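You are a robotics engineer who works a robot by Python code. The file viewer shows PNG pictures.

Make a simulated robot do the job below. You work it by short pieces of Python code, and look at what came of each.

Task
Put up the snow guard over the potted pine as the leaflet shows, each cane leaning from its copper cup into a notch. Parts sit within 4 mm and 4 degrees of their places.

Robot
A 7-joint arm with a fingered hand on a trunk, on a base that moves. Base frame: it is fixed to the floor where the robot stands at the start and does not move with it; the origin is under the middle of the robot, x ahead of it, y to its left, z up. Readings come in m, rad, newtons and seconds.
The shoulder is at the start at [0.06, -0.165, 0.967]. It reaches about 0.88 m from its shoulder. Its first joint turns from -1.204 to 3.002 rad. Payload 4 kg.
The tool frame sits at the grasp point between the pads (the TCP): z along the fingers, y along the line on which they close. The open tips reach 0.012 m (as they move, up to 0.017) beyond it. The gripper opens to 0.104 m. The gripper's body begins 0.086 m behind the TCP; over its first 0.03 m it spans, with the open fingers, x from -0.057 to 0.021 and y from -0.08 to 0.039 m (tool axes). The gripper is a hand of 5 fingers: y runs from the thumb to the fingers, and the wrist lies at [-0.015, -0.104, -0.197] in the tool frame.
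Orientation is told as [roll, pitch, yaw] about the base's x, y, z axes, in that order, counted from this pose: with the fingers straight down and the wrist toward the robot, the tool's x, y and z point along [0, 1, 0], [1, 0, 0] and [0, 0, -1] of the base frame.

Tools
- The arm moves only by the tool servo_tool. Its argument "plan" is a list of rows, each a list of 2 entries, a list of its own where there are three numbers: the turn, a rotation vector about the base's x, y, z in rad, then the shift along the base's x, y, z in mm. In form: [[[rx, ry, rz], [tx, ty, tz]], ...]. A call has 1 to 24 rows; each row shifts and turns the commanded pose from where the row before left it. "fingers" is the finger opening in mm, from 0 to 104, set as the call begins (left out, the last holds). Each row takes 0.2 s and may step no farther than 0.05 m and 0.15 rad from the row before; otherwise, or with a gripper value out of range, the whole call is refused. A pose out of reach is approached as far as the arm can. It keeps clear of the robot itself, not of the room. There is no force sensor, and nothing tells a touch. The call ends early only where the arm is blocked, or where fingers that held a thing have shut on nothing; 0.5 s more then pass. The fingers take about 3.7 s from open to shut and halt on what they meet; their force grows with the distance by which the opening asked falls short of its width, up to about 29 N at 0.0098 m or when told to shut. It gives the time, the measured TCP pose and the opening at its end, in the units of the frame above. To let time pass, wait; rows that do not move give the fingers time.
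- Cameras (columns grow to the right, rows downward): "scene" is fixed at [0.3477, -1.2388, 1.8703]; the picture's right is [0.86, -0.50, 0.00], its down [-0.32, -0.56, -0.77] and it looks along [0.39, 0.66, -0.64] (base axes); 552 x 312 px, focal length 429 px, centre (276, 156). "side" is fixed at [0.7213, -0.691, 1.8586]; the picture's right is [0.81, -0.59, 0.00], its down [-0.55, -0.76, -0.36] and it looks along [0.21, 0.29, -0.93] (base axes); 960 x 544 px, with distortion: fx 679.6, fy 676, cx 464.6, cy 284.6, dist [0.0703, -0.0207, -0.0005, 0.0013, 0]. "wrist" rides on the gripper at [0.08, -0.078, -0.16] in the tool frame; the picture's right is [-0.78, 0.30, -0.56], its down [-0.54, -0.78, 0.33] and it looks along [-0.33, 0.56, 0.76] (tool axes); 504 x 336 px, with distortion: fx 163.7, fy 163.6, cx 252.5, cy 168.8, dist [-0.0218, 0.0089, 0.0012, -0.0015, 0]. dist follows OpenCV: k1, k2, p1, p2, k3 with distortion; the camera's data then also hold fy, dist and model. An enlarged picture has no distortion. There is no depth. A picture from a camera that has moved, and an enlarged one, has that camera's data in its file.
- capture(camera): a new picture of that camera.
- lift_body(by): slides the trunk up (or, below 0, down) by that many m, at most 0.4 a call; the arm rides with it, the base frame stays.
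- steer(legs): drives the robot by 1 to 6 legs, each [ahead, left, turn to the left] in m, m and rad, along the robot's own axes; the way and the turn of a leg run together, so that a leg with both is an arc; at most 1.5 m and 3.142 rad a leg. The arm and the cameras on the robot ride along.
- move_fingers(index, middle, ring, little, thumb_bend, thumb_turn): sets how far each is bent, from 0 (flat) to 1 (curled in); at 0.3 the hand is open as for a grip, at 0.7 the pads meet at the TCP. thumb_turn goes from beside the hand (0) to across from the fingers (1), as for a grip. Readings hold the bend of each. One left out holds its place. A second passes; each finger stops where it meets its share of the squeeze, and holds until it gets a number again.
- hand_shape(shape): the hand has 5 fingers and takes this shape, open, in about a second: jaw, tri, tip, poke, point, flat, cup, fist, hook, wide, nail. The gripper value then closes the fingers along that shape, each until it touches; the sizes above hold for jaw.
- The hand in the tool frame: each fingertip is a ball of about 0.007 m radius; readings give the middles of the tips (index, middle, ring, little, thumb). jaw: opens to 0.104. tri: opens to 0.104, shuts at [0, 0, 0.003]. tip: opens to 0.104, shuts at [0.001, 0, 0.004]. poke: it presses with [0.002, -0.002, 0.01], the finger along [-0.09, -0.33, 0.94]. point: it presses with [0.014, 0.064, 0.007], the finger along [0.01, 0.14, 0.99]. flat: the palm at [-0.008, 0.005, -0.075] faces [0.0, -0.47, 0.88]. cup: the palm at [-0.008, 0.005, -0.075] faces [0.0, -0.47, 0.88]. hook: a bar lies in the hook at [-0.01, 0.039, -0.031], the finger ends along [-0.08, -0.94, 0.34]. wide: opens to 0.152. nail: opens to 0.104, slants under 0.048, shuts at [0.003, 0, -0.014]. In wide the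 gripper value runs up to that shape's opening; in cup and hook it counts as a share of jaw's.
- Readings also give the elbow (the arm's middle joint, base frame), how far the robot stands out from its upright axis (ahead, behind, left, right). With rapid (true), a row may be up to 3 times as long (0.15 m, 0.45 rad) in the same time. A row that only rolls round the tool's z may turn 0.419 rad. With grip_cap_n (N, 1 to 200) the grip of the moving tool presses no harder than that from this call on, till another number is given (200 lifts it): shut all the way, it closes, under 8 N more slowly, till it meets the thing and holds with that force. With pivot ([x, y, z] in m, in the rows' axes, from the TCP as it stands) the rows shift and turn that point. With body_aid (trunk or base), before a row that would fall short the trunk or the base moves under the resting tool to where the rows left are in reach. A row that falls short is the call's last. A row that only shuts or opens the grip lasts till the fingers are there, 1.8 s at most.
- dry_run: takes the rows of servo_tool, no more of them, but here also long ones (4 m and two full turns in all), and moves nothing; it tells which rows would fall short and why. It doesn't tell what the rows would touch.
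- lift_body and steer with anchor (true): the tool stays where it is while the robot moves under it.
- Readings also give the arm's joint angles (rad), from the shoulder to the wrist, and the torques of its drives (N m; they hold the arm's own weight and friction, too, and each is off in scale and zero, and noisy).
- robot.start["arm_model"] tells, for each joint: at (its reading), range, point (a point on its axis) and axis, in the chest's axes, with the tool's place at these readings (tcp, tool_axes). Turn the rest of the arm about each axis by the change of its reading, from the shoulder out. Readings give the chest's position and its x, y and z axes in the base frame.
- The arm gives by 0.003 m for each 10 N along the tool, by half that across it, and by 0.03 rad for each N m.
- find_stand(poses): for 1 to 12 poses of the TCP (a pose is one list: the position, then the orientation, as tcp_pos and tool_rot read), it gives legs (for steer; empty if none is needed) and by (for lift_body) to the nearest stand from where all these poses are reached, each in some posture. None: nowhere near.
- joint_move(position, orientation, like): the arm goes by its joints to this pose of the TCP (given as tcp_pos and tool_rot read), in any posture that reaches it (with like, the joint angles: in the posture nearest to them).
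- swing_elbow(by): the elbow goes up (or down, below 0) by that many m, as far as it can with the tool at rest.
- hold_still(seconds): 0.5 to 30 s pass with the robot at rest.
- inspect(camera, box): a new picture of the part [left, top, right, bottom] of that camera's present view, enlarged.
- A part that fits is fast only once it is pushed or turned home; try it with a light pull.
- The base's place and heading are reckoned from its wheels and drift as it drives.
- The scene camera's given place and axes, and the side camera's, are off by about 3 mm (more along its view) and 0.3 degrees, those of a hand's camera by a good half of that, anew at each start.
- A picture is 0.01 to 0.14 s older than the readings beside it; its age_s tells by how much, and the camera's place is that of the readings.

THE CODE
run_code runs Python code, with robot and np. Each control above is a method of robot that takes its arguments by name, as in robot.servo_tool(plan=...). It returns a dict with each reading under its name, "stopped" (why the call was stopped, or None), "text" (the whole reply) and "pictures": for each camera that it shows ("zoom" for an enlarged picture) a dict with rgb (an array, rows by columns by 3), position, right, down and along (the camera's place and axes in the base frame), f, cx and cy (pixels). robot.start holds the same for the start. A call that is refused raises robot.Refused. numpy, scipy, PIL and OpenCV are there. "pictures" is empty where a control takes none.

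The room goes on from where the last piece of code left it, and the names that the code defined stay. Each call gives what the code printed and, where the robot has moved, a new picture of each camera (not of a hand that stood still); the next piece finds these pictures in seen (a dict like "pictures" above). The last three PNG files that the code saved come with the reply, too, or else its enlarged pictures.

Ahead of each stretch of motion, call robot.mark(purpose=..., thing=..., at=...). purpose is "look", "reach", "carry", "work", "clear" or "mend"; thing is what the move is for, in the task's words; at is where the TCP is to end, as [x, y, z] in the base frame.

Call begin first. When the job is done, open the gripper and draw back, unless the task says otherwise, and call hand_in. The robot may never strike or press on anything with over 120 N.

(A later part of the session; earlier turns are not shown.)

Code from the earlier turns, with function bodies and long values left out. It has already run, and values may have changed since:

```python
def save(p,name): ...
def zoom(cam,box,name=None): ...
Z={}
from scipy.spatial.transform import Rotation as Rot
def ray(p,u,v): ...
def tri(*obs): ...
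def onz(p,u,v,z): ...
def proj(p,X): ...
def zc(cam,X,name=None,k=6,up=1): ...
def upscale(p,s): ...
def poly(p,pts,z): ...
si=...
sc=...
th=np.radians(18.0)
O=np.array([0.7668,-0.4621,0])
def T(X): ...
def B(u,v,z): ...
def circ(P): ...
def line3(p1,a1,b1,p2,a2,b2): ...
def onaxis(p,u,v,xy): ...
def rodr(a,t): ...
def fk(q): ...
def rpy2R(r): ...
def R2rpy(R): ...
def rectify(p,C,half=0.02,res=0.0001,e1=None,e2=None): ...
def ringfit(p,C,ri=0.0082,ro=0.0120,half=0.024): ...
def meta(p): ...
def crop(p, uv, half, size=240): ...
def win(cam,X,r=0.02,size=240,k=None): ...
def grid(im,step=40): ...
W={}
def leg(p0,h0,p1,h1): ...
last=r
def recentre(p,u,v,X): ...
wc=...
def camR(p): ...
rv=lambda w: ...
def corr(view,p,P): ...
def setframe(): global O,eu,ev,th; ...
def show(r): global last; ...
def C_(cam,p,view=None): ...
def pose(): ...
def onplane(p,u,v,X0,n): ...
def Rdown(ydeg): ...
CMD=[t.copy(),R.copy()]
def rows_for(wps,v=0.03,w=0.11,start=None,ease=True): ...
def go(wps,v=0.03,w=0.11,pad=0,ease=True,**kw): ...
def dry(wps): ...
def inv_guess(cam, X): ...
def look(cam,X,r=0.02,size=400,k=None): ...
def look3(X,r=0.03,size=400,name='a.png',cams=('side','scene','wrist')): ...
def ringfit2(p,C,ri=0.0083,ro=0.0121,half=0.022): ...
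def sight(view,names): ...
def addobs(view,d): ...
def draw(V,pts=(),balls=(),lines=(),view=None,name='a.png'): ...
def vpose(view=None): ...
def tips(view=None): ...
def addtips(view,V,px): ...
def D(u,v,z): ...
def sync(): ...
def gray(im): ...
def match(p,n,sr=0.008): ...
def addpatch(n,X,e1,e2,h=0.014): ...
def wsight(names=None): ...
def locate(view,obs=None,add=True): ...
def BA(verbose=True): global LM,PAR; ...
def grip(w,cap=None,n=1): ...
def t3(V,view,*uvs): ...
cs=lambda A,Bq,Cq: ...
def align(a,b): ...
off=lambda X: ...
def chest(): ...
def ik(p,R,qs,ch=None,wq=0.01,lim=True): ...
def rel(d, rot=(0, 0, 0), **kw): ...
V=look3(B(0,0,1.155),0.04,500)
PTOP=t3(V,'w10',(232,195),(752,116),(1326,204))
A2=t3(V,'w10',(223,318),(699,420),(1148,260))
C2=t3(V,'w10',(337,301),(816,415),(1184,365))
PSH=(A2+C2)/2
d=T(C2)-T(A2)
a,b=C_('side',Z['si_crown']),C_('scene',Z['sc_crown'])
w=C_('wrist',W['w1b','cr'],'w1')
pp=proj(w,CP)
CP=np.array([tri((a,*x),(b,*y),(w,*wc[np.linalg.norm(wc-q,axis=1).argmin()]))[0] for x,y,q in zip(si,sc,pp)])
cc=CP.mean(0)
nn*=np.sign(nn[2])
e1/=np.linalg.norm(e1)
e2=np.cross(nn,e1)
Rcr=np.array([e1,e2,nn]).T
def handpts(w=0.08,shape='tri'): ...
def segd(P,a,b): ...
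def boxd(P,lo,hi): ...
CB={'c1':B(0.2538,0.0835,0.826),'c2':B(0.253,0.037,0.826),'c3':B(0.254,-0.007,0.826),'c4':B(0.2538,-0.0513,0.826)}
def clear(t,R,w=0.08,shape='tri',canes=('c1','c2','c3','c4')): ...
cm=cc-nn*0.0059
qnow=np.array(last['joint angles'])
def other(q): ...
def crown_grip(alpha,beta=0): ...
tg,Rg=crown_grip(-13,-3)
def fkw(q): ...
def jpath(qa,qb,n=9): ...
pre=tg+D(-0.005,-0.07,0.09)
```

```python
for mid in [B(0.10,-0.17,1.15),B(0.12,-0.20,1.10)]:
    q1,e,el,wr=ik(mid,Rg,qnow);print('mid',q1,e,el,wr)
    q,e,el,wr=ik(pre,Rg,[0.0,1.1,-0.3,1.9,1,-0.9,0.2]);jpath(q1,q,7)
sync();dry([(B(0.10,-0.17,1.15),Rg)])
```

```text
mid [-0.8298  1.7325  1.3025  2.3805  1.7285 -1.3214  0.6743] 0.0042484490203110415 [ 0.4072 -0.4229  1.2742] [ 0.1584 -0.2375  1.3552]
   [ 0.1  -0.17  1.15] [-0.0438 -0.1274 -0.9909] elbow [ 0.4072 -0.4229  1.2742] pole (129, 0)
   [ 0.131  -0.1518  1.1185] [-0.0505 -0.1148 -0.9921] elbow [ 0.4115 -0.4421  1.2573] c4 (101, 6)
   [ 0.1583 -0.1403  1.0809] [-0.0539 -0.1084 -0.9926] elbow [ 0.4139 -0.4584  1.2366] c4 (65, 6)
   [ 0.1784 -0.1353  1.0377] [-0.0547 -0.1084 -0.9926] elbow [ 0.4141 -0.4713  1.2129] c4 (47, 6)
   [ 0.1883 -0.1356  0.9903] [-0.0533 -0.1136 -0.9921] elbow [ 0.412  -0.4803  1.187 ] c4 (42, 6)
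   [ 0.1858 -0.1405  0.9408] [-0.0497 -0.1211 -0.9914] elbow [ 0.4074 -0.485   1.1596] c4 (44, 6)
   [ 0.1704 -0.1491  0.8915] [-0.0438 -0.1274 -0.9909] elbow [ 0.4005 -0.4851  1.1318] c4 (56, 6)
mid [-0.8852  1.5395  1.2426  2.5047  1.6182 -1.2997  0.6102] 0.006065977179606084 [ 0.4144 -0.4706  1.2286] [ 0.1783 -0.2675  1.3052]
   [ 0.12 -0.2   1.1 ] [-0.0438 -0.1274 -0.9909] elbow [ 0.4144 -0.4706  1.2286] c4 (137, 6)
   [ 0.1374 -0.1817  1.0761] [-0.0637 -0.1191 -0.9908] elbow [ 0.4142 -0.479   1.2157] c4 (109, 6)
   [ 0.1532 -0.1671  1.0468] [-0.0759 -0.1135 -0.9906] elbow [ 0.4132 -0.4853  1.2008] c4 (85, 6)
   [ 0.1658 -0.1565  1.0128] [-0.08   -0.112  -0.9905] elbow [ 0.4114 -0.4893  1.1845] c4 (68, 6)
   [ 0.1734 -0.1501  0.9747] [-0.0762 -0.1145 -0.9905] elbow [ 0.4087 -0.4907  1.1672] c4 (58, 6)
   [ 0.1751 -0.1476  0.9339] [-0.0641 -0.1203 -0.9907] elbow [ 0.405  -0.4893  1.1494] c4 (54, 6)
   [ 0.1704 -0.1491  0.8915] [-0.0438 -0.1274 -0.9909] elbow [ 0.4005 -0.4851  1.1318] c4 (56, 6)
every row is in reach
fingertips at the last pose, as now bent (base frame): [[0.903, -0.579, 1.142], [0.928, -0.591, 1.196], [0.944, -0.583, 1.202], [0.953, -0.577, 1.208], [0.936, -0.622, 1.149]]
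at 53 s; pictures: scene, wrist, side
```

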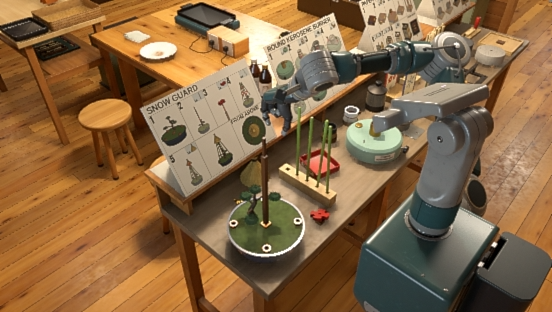

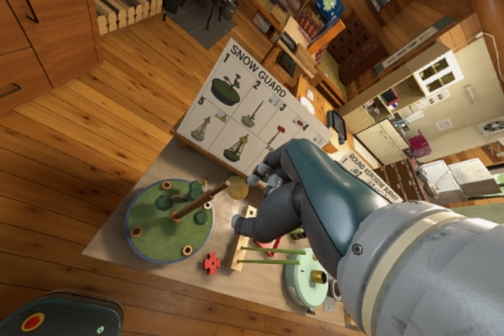

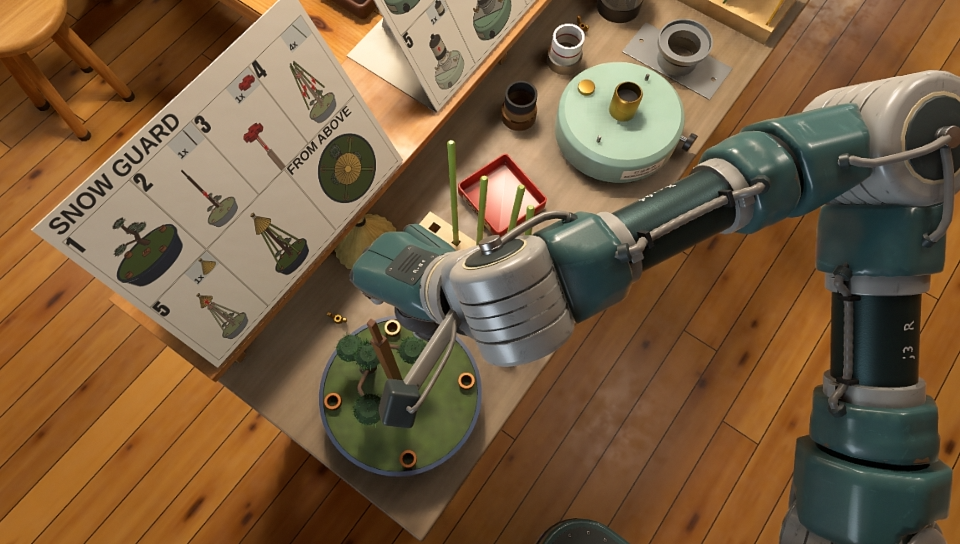

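```python
robot.mark(purpose='reach',thing='notched crown',at=tg.tolist())
go([(B(0.05,-0.08,1.205),Rot.from_matrix([CMD[1],Rg]).mean([2,1]).as_matrix()),(B(0.11,-0.185,1.13),Rg)],v=0.035,fingers=82)
q,e,el,wr=ik(pre,Rg,[0.0,1.1,-0.3,1.9,1,-0.9,0.2]);jpath(last['joint angles'],q,7)
worst=min(min(v[0] for v in clear(*fkw(np.array(last['joint angles'])*(1-s)+q*s)[:2]).values()) for s in np.linspace(0,1,15))
if worst>35:
    show(robot.joint_move(position=pre.tolist(),orientation=R2rpy(Rg).tolist(),like=q.tolist()))
    show(robot.hand_shape(shape='tri'))
    locate('w11',add=False)
    V=look3(pose()[0]+[0,0,0.06],0.13,500)
```

```text
t 55.0 stopped None tcp [0.9331, -0.6103, 1.1289] T [ 0.1116 -0.1837  1.1289] rot [0.081, 0.108, 2.209] w 0.0814
 q [-0.799, 1.665, 1.236, 2.438, 1.689, -1.318, 0.658] elbow [ 0.4084 -0.4407  1.2585] tau [5.89, 7.45, 5.36, -2.67, -0.17, 0.47, -0.12]
 tips [[0.0002, 0.0485, 0.0036], [-0.0086, -0.0032, -0.0474], [-0.0246, -0.0069, -0.0543], [-0.0362, -0.0077, -0.0626], [0.0007, -0.0487, 0.0036]] bend [0.38, 0.93, 0.95, 0.96, 0.39, 0.99]
 extra {"joints allow a turn about the tool's z of": [2.443, -3.665]}
 err mm [ 1.2029  1.7178 -1.1   ] deg [ 0.0053 -0.2773  0.1706]
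   [ 0.1074 -0.1854  1.1307] [-0.0337 -0.1255 -0.9915] elbow [ 0.4108 -0.4423  1.2579] c4 (143, 6)
   [ 0.1317 -0.1666  1.1026] [-0.0503 -0.1158 -0.992 ] elbow [ 0.413  -0.4568  1.2422] c4 (105, 6)
   [ 0.1537 -0.153   1.0686] [-0.0605 -0.1099 -0.9921] elbow [ 0.4139 -0.4688  1.2236] c4 (76, 6)
   [ 0.1706 -0.1449  1.0291] [-0.0648 -0.1091 -0.9919] elbow [ 0.4131 -0.4778  1.2029] c4 (57, 6)
   [ 0.1799 -0.1418  0.9853] [-0.0634 -0.113  -0.9916] elbow [ 0.4108 -0.4836  1.1805] c4 (49, 6)
   [ 0.1801 -0.1433  0.9388] [-0.0564 -0.12   -0.9912] elbow [ 0.4067 -0.4859  1.1572] c4 (48, 6)
   [ 0.1704 -0.1491  0.8915] [-0.0438 -0.1274 -0.9909] elbow [ 0.4009 -0.4846  1.1337] c4 (56, 6)
t 57.8 stopped None tcp [0.9788, -0.5605, 0.891] T [ 0.1695 -0.1488  0.891 ] rot [0.087, 0.104, 2.21] w 0.0819
 q [-0.229, 1.309, -0.094, 2.232, 1.059, -0.941, 0.365] elbow [ 0.3992 -0.4865  1.1348] tau [5.59, 11.17, 6.6, 2.42, -0.07, 0.6, -0.08]
 tips [[0.0002, 0.0485, 0.0036], [-0.0086, -0.0032, -0.0474], [-0.0246, -0.0069, -0.0543], [-0.0362, -0.0077, -0.0626], [0.0007, -0.0487, 0.0036]] bend [0.38, 0.93, 0.95, 0.96, 0.39, 0.99]
t 58.7 stopped None tcp [0.9805, -0.561, 0.8923] T [ 0.171  -0.1497  0.8923] rot [0.088, 0.102, 2.208] w 0.0958
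 q [-0.237, 1.314, -0.087, 2.232, 1.063, -0.935, 0.367] elbow [ 0.3981 -0.485   1.1369] tau [6.1, 11.0, 6.71, 2.56, -0.07, 0.66, -0.14]
 tips [[0.0084, 0.0591, 0.0028], [-0.0099, 0.0538, 0.0034], [-0.0246, -0.0069, -0.0543], [-0.0362, -0.0077, -0.0626], [0.0, -0.0595, 0.0015]] bend [0.3, 0.34, 0.95, 0.96, 0.33, 0.97]
w11 corr mm/mrad [-1.825   0.5071  0.087   0.4507 -0.3574  1.7774] {'L10': 0.07, 'L11': 0.1, 'L13': 0.06, 'BL': 0.11, 'BR': 0.12, 'FR': 0.05, 'FL': 0.13}
at 59 s; pictures: scene, wrist, side, a.png
```

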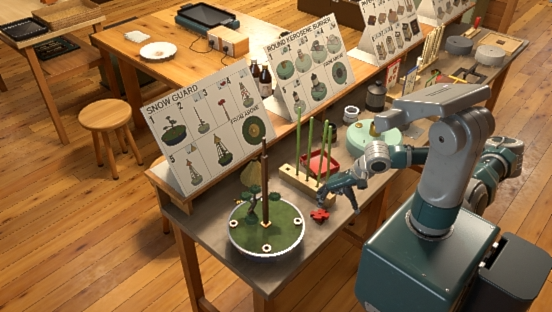

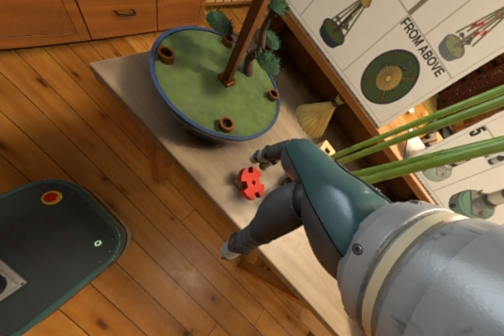

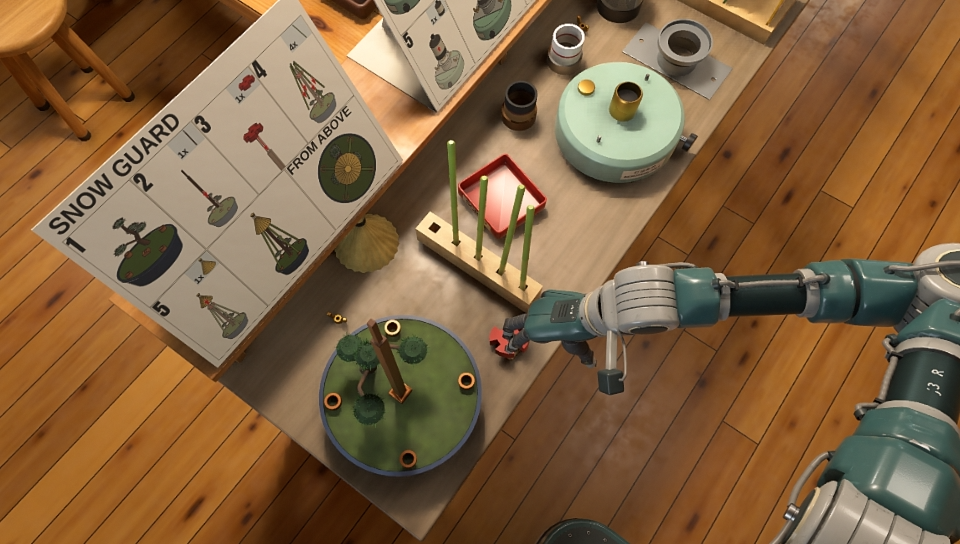

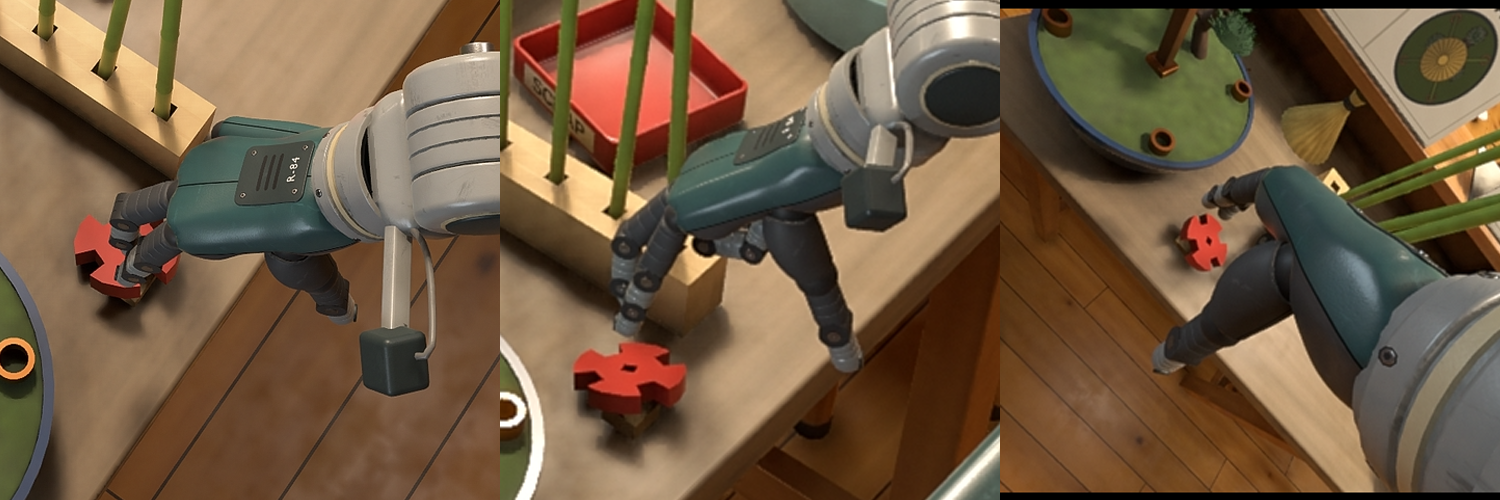

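```python
t,R=vpose('w11');P,r=handpts(0.104);P=t+P@R.T
draw({c:V[c] for c in ('side','scene')},balls=[(P[i],r[i]) for i in range(len(P)) if i%7 in(0,3,6)],view='w11',name='a.png')
VC=look3(B(0.18,0.22,0.85),0.09,600,'b.png')
VC2=look3(B(0.18,0.22,0.88),0.04,600,'c.png')
```

```text
at 59 s; pictures: a.png, b.png, c.png
```

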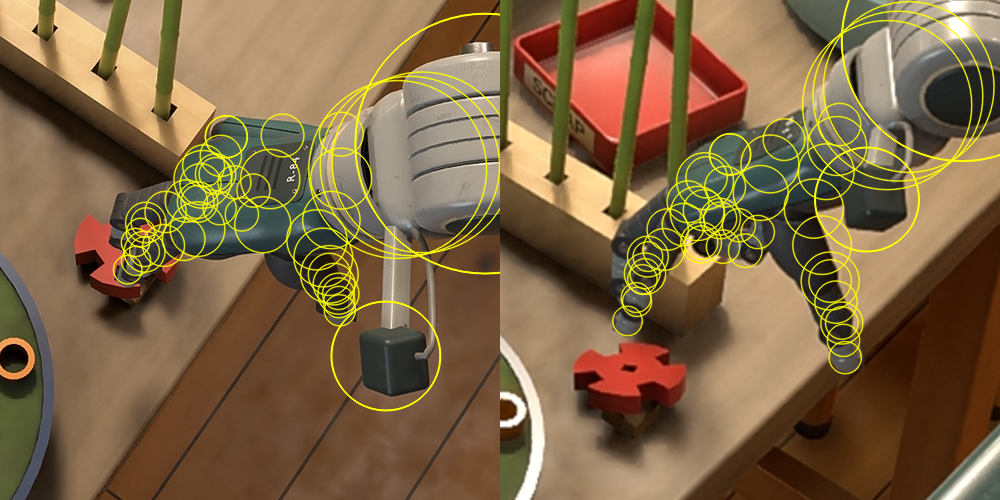

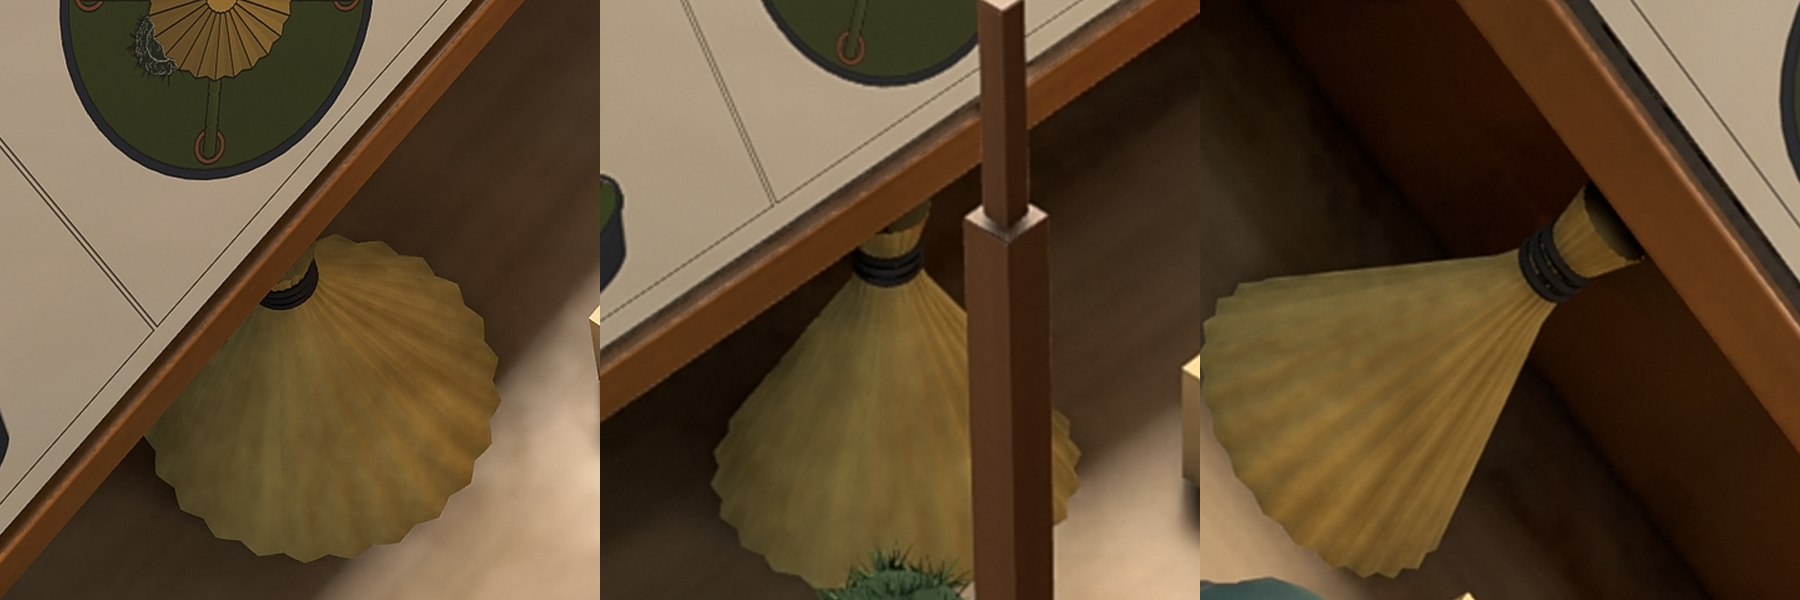

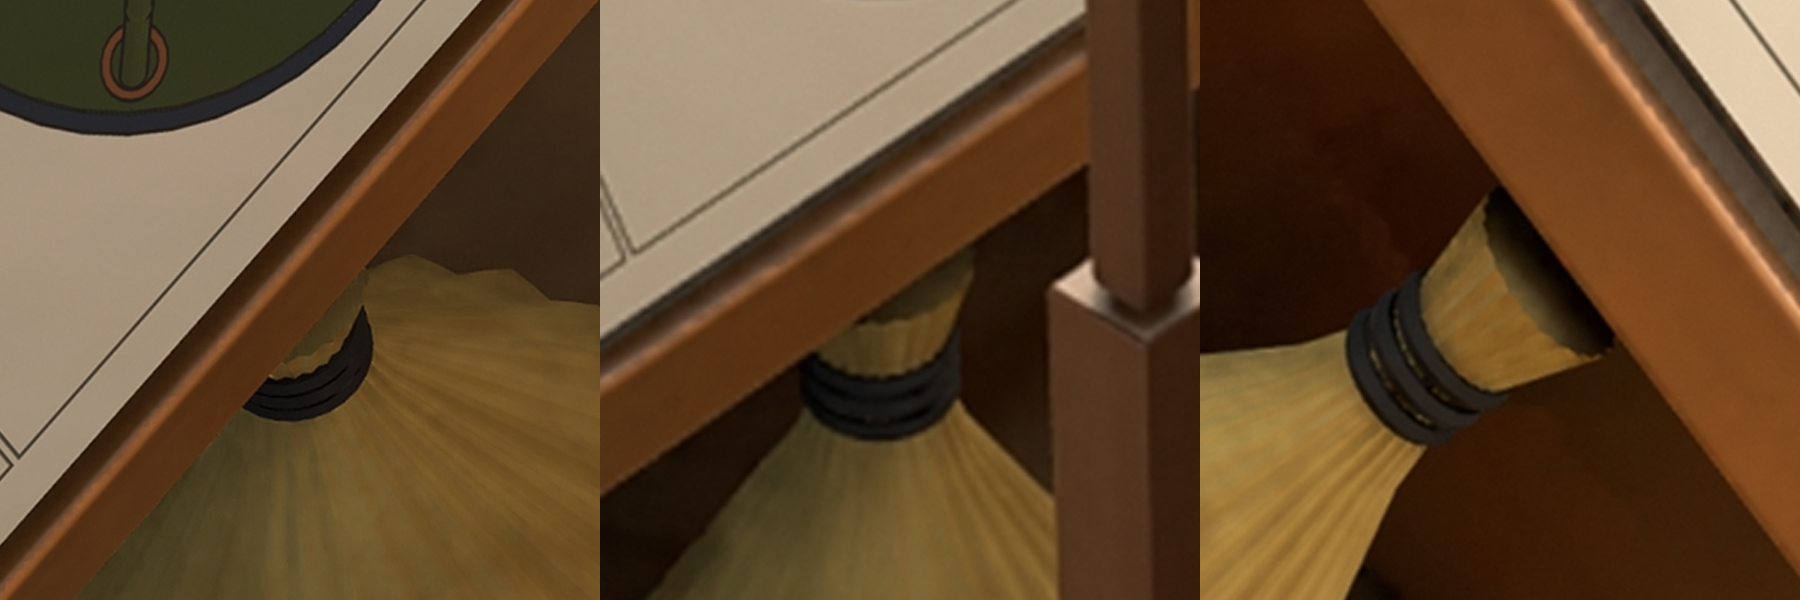

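```python
CMD[0],CMD[1]=vpose('w11')
go([(tg+D(0,-0.015,0.05),Rg),(tg-Rg[:,2]*0.020,Rg)],v=0.018,fingers=80)
locate('w12',add=False)
V=look3(cm+[0,0,0.015],0.065,600)
t,R=vpose('w12');F=tips('w12');print((F[[0,1,4]]-cm)@Rcr*1000,R.T@(tg-t)*1000,clear(t,R))
draw(V,list(CP),[(F[0],.0072),(F[1],.0072),(F[4],.008)],view='w12');
```

```text
t 61.2 stopped None tcp [0.9661, -0.491, 0.8206] T [ 0.1769 -0.0785  0.8206] rot [0.088, 0.104, 2.208] w 0.0787
 q [0.12, 1.012, -0.375, 1.897, 0.986, -1.007, 0.134] elbow [ 0.3587 -0.4407  1.0458] tau [9.26, 9.83, 6.51, 3.44, -0.02, 0.69, -0.13]
 tips [[0.009, 0.047, 0.004], [-0.0082, 0.0471, 0.0046], [-0.0246, -0.0069, -0.0543], [-0.0362, -0.0077, -0.0626], [-0.0007, -0.0482, 0.0027]] bend [0.39, 0.4, 0.95, 0.96, 0.4, 0.99]
 extra {"joints allow a turn about the tool's z of": [1.571, -3.142]}
 err mm [ 1.1501 -1.7032 -0.7168] deg [-0.0476  0.1796  0.071 ]
w12 corr mm/mrad [-2.1143  0.2236  0.0275 -1.1934 -0.6559  1.0955] {'BR': 0.13, 'FR': 0.12}
[[ 45.5119  16.3206  18.7764]
 [ 45.4874  -0.5828  22.0144]
 [-49.7152   6.9155  17.3039]] [-1.6422  0.5455 19.107 ] {'c1': (111, 6), 'c2': (62, 6), 'c3': (31, 6), 'c4': (11, 8), 'rack': (24, 6), 'pole': (138, 0), 'pot': (27, 0), 'table': (21, 3), 'shelf': (221, 2)}
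at 61 s; pictures: scene, wrist, side, a.png
```

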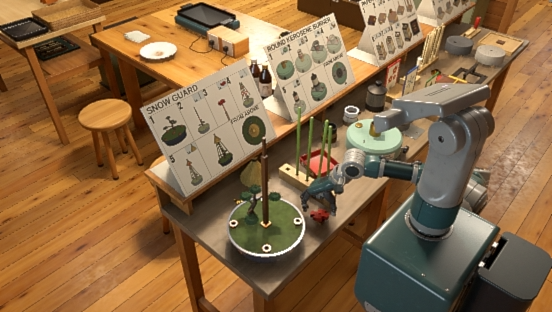

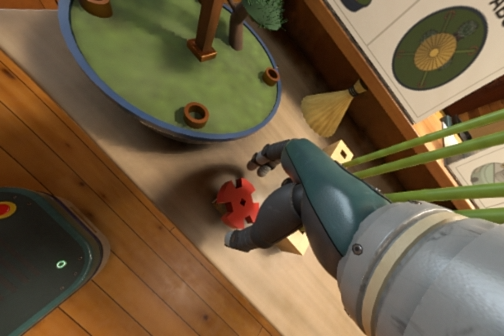

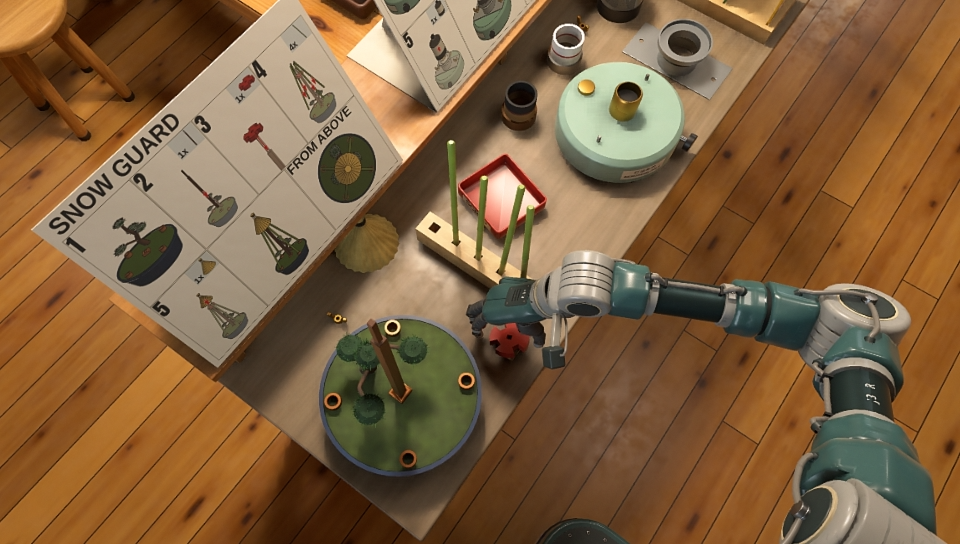

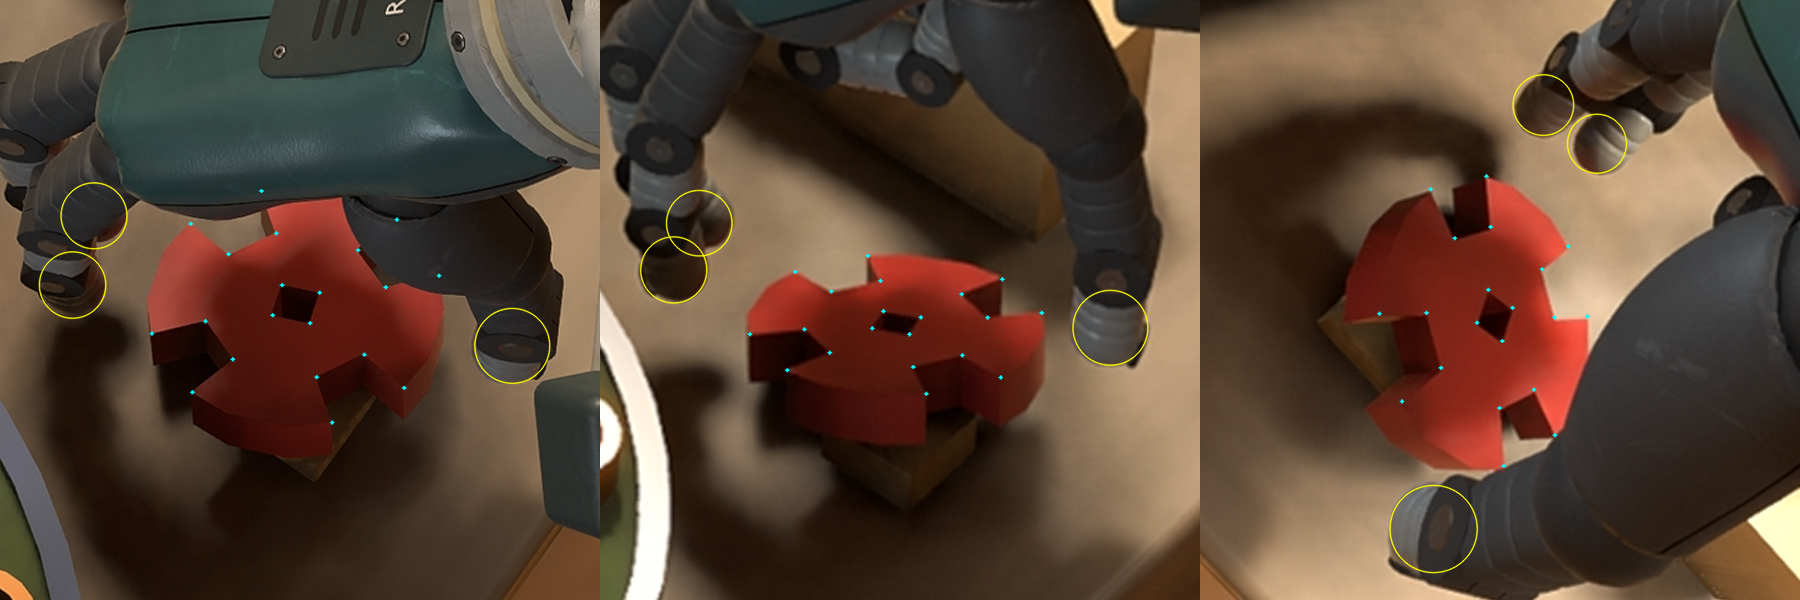

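```python
CMD[0],CMD[1]=vpose('w12')
tg=cm-Rg@[0.0002,-0.0003,0.0048]
print(T(tg+np.array(last['fingertips'])[[0,1,4]]@Rg.T))
go([(tg,Rg)],v=0.007,fingers=74)
locate('w13',add=False)
V=look3(cm+[0,0,0.005],0.06,600)
t,R=vpose('w13');F=tips('w13');print((F[[0,1,4]]-cm)@Rcr*1000,T(F[[0,1,4]]),R.T@(tg-t)*1000)
draw(V,list(CP),[(F[0],.0072),(F[1],.0072),(F[4],.008)],view='w13');
```

```text
[[ 0.1523 -0.0378  0.7935]
 [ 0.1683 -0.0321  0.7914]
 [ 0.1939 -0.1234  0.8039]]
t 63.2 stopped None tcp [0.9687, -0.4897, 0.8028] T [ 0.1798 -0.078   0.8028] rot [0.085, 0.109, 2.202] w 0.0748
 q [0.112, 0.99, -0.391, 1.857, 0.967, -0.976, 0.113] elbow [ 0.3542 -0.4397  1.0381] tau [9.2, 10.45, 6.38, 3.67, 0.16, 0.57, -0.21]
 tips [[0.0084, 0.0444, 0.0039], [-0.008, 0.0435, 0.0044], [-0.0246, -0.0069, -0.0543], [-0.0355, -0.0093, -0.0613], [-0.0001, -0.0451, 0.0029]] bend [0.41, 0.42, 0.95, 0.96, 0.41, 0.99]
 extra {"joints allow a turn about the tool's z of": [1.571, -3.142]}
 err mm [2.6769 1.0144 1.1786] deg [-0.1768 -0.1276 -0.2548]
w13 corr mm/mrad [-2.1673 -1.1357  0.0211 -0.272  -0.7634  1.6947] {'BR': 0.07, 'FR': 0.02}
[[ 44.1208   8.0445   2.3918]
 [ 43.0004  -8.0435   5.5447]
 [-45.4449   0.3477   0.8946]] [[ 0.1543 -0.0403  0.7948]
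 [ 0.17   -0.0358  0.793 ]
 [ 0.1926 -0.121   0.8049]] [0.2409 0.5281 1.1734]
at 63 s; pictures: scene, wrist, side, a.png
```

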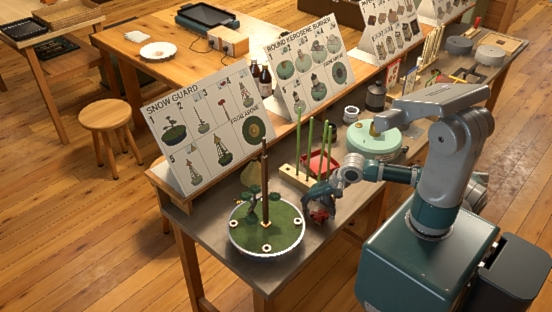

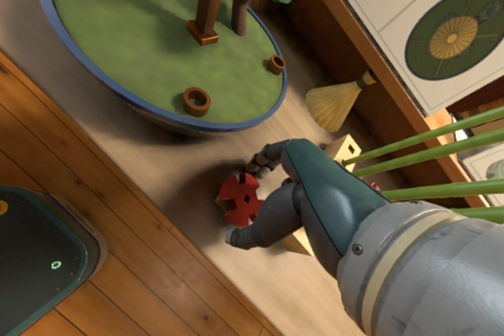

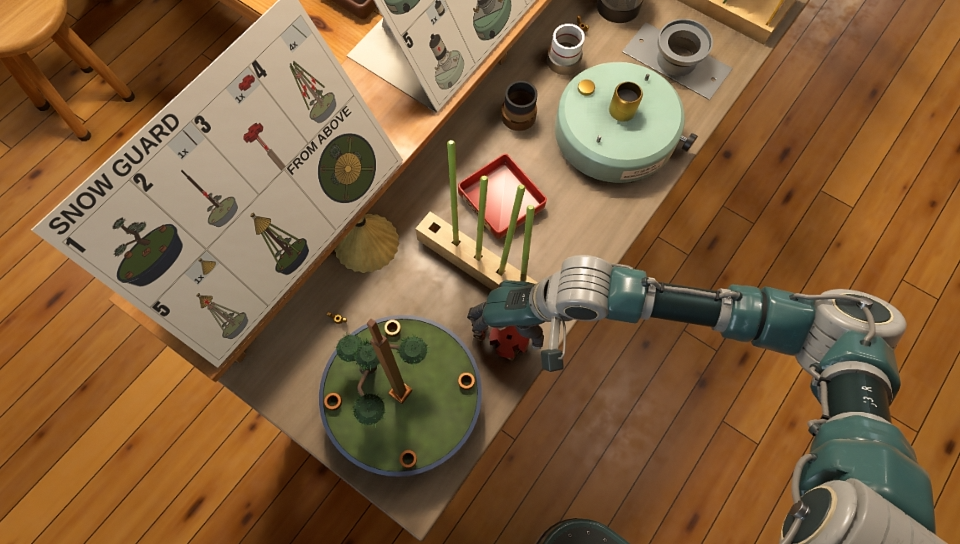

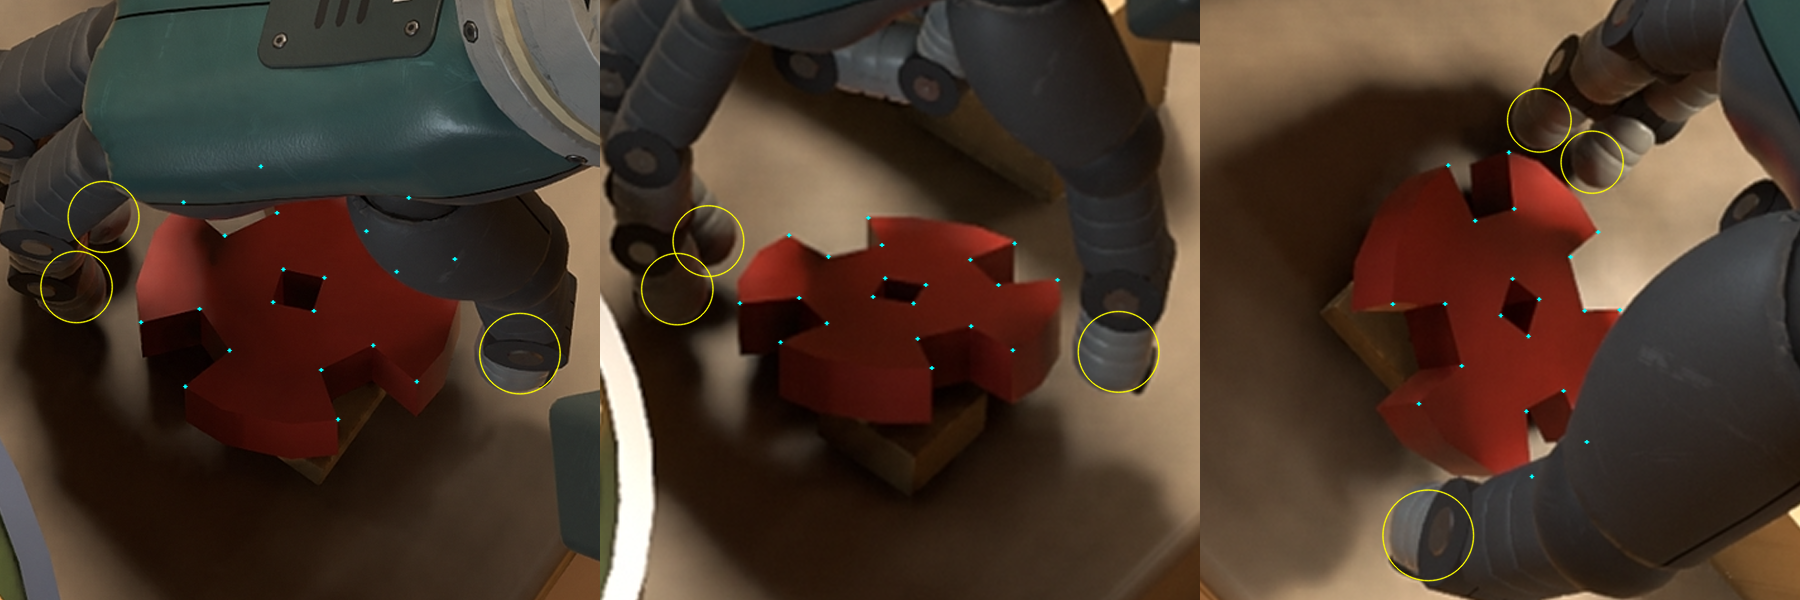

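```python
sync()
rel((0,0.0003,-0.0028),v=0.003,ease=False)
grip(0,9)
locate('w14',add=False)
V=look3(cm+[0,0,0.005],0.06,600)
t,R=vpose('w14');F=tips('w14');print((F[[0,1,4]]-cm)@Rcr*1000,T(F[[0,1,4]]))
draw(V,list(CP),[(F[0],.0072),(F[1],.0072),(F[4],.008)],view='w14');
```

```text
t 63.7 stopped None tcp [0.9676, -0.4878, 0.7987] T [ 0.1792 -0.0759  0.7987] rot [0.085, 0.109, 2.202] w 0.0748
 q [0.108, 0.986, -0.394, 1.854, 0.963, -0.97, 0.112] elbow [ 0.3548 -0.4404  1.0372] tau [8.48, 9.81, 6.38, 3.59, 0.02, 0.74, -0.17]
 tips [[0.0084, 0.0444, 0.0039], [-0.008, 0.0435, 0.0044], [-0.0246, -0.0069, -0.0543], [-0.0355, -0.0093, -0.0613], [-0.0001, -0.0451, 0.0029]] bend [0.41, 0.42, 0.95, 0.96, 0.41, 0.99]
 extra {"joints allow a turn about the tool's z of": [2.618, -3.142]}
 err mm [-1.0155  1.6121 -1.3   ] deg [0. 0. 0.]
t 65.3 stopped None tcp [0.9676, -0.4878, 0.7986] T [ 0.1792 -0.0759  0.7986] rot [0.085, 0.109, 2.202] w 0.0576
 q [0.108, 0.986, -0.394, 1.854, 0.963, -0.97, 0.112] elbow [ 0.3537 -0.4394  1.0358] tau [8.75, 10.26, 6.67, 3.79, 0.09, 0.63, -0.15]
 tips [[0.0088, 0.0346, 0.0035], [-0.0085, 0.0355, 0.0041], [-0.0253, -0.0069, -0.0601], [-0.0356, -0.0084, -0.0657], [-0.0004, -0.0381, 0.0034]] bend [0.48, 0.49, 0.98, 1.0, 0.47, 1.0]
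 extra {"joints allow a turn about the tool's z of": [2.618, -3.142]}
w14 corr mm/mrad [-0.9359  0.8383  0.412  -0.3739 -0.0209  1.0051] {'BR': 0.12, 'FR': 0.12}
[[ 37.8771   5.1971  -0.1449]
 [ 38.5366 -11.8004   3.1885]
 [-34.8803  -3.419   -1.5838]] [[ 0.1585 -0.0458  0.7925]
 [ 0.1744 -0.0393  0.7904]
 [ 0.1917 -0.1107  0.7998]]
at 65 s; pictures: scene, wrist, side, a.png
```

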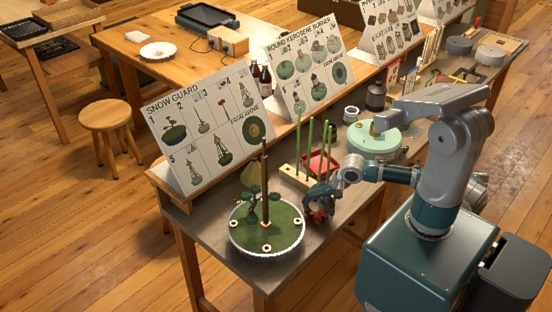

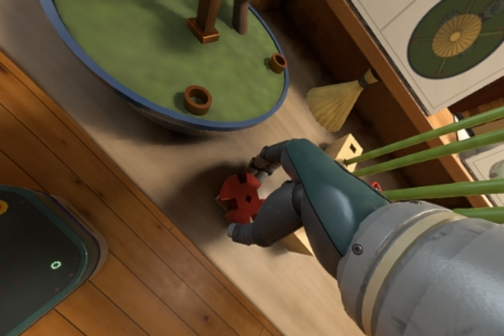

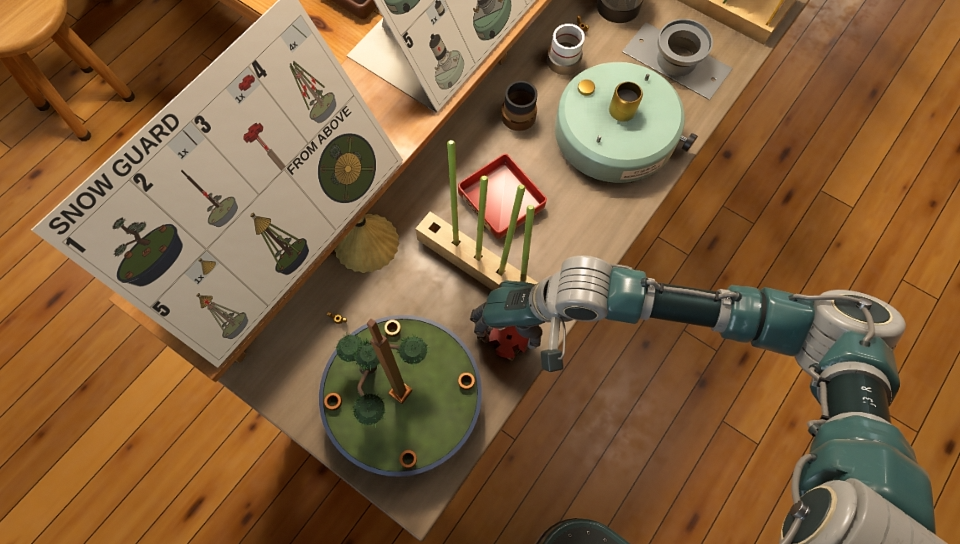

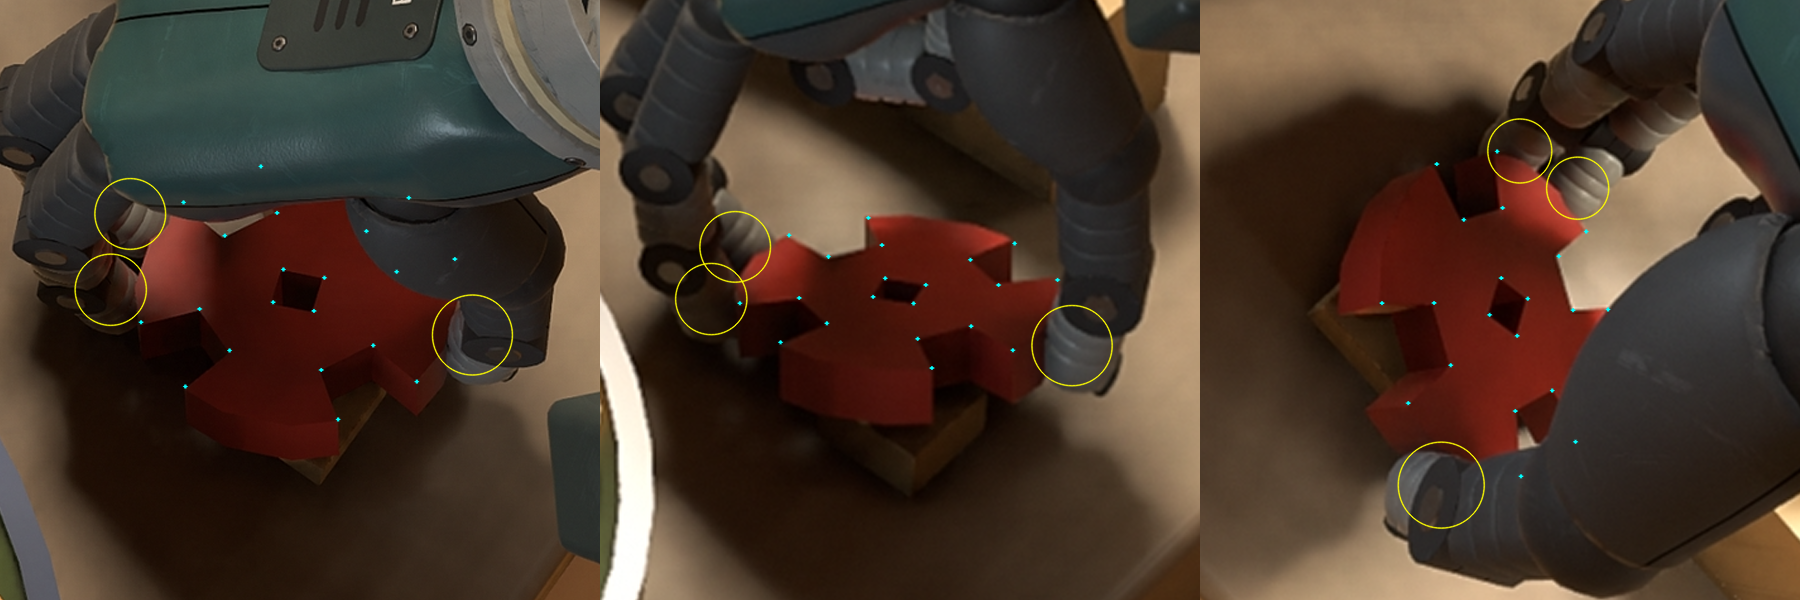

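```python
t,R=vpose('w14');cmT=np.array([0.0005,-0.0008,0.002]);RcT=R.T@Rcr
CMD[0],CMD[1]=cm-R@cmT,R
def crownR(deg):return rv([0,0,th+np.radians(deg)])@RcT.T
def mix(Ra,Rb,s):return rv(Rot.from_matrix(Rb@Ra.T).as_rotvec()*s)@Ra
Rf=crownR(179.5)
wps=[(CMD[0]+D(-0.001,-0.002,0.025),R),(B(0.16,-0.10,0.89),mix(R,Rf,0.05)),(B(0.125,-0.115,1.03),mix(R,Rf,0.35)),(B(0.07,-0.09,1.175),mix(R,Rf,0.8)),(B(0.025,-0.04,1.212),mix(R,Rf,0.96)),(PTOP+[0,0,0.021]-Rf@cmT,Rf)]
for a,b in wps:
    cl=clear(a,b,0.064);print(sorted(cl.items(),key=lambda k:k[1][0])[:2])
rows=rows_for(wps,v=0.03)[0];print(len(rows));d=robot.dry_run(plan=rows[:24])['text'];print(d)
if d.startswith('every row'):
    robot.mark(purpose='carry',thing='notched crown',at=(PSH+[0,0,0.012]).tolist())
    go(wps,v=0.03)
    locate('w15',add=False)
    V=look3(PTOP+[0,0,0.0],0.075,600)
```

```text
[('c4', (12, 8)), ('table', (25, 3))]
[('c4', (35, 8)), ('pot', (38, 1))]
[('c4', (81, 8)), ('pole', (106, 2))]
[('pole', (60, 3)), ('c4', (151, 13))]
[('pole', (26, 3)), ('c4', (196, 13))]
[('pole', (25, 13)), ('c2', (217, 13))]
20
every row is in reach
fingertips at the last pose, as now bent (base frame): [[0.744, -0.481, 1.201], [0.74, -0.464, 1.205], [0.783, -0.451, 1.269], [0.782, -0.443, 1.277], [0.812, -0.453, 1.2]]
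t 69.8 stopped None tcp [0.7776, -0.4636, 1.2067] T [0.0038 0.0009 1.2067] rot [-0.229, -0.053, -2.879] w 0.0576
 q [1.29, 0.593, -0.567, 1.66, 1.623, -1.726, -0.653] elbow [ 0.2606 -0.1965  1.1612] tau [16.87, 1.79, 6.02, 1.22, 0.23, 0.88, -0.1]
 tips [[0.0088, 0.0346, 0.0035], [-0.0085, 0.0355, 0.0041], [-0.0246, -0.0035, -0.0647], [-0.0369, -0.0061, -0.0709], [0.0014, -0.0369, 0.0035]] bend [0.48, 0.49, 1.0, 1.0, 0.47, 0.99]
 extra {"joints allow a turn about the tool's z of": [3.84, -2.269]}
 err mm [3.2093 1.8389 1.8265] deg [ 0.1089  0.2389 -0.5667]
w15 corr mm/mrad [-1.7597 -1.6203  0.1434 -1.7461  2.236   3.0292] {'L02': 0.02, 'L04': 0.07, 'L05': 0.03, 'L10': 0.05, 'L13': 0.07, 'L14': 0.05, 'BL': 0.17, 'BR': 0.13, 'FR': 0.05, 'FL': 0.04}
at 70 s; pictures: scene, wrist, side, a.png
```

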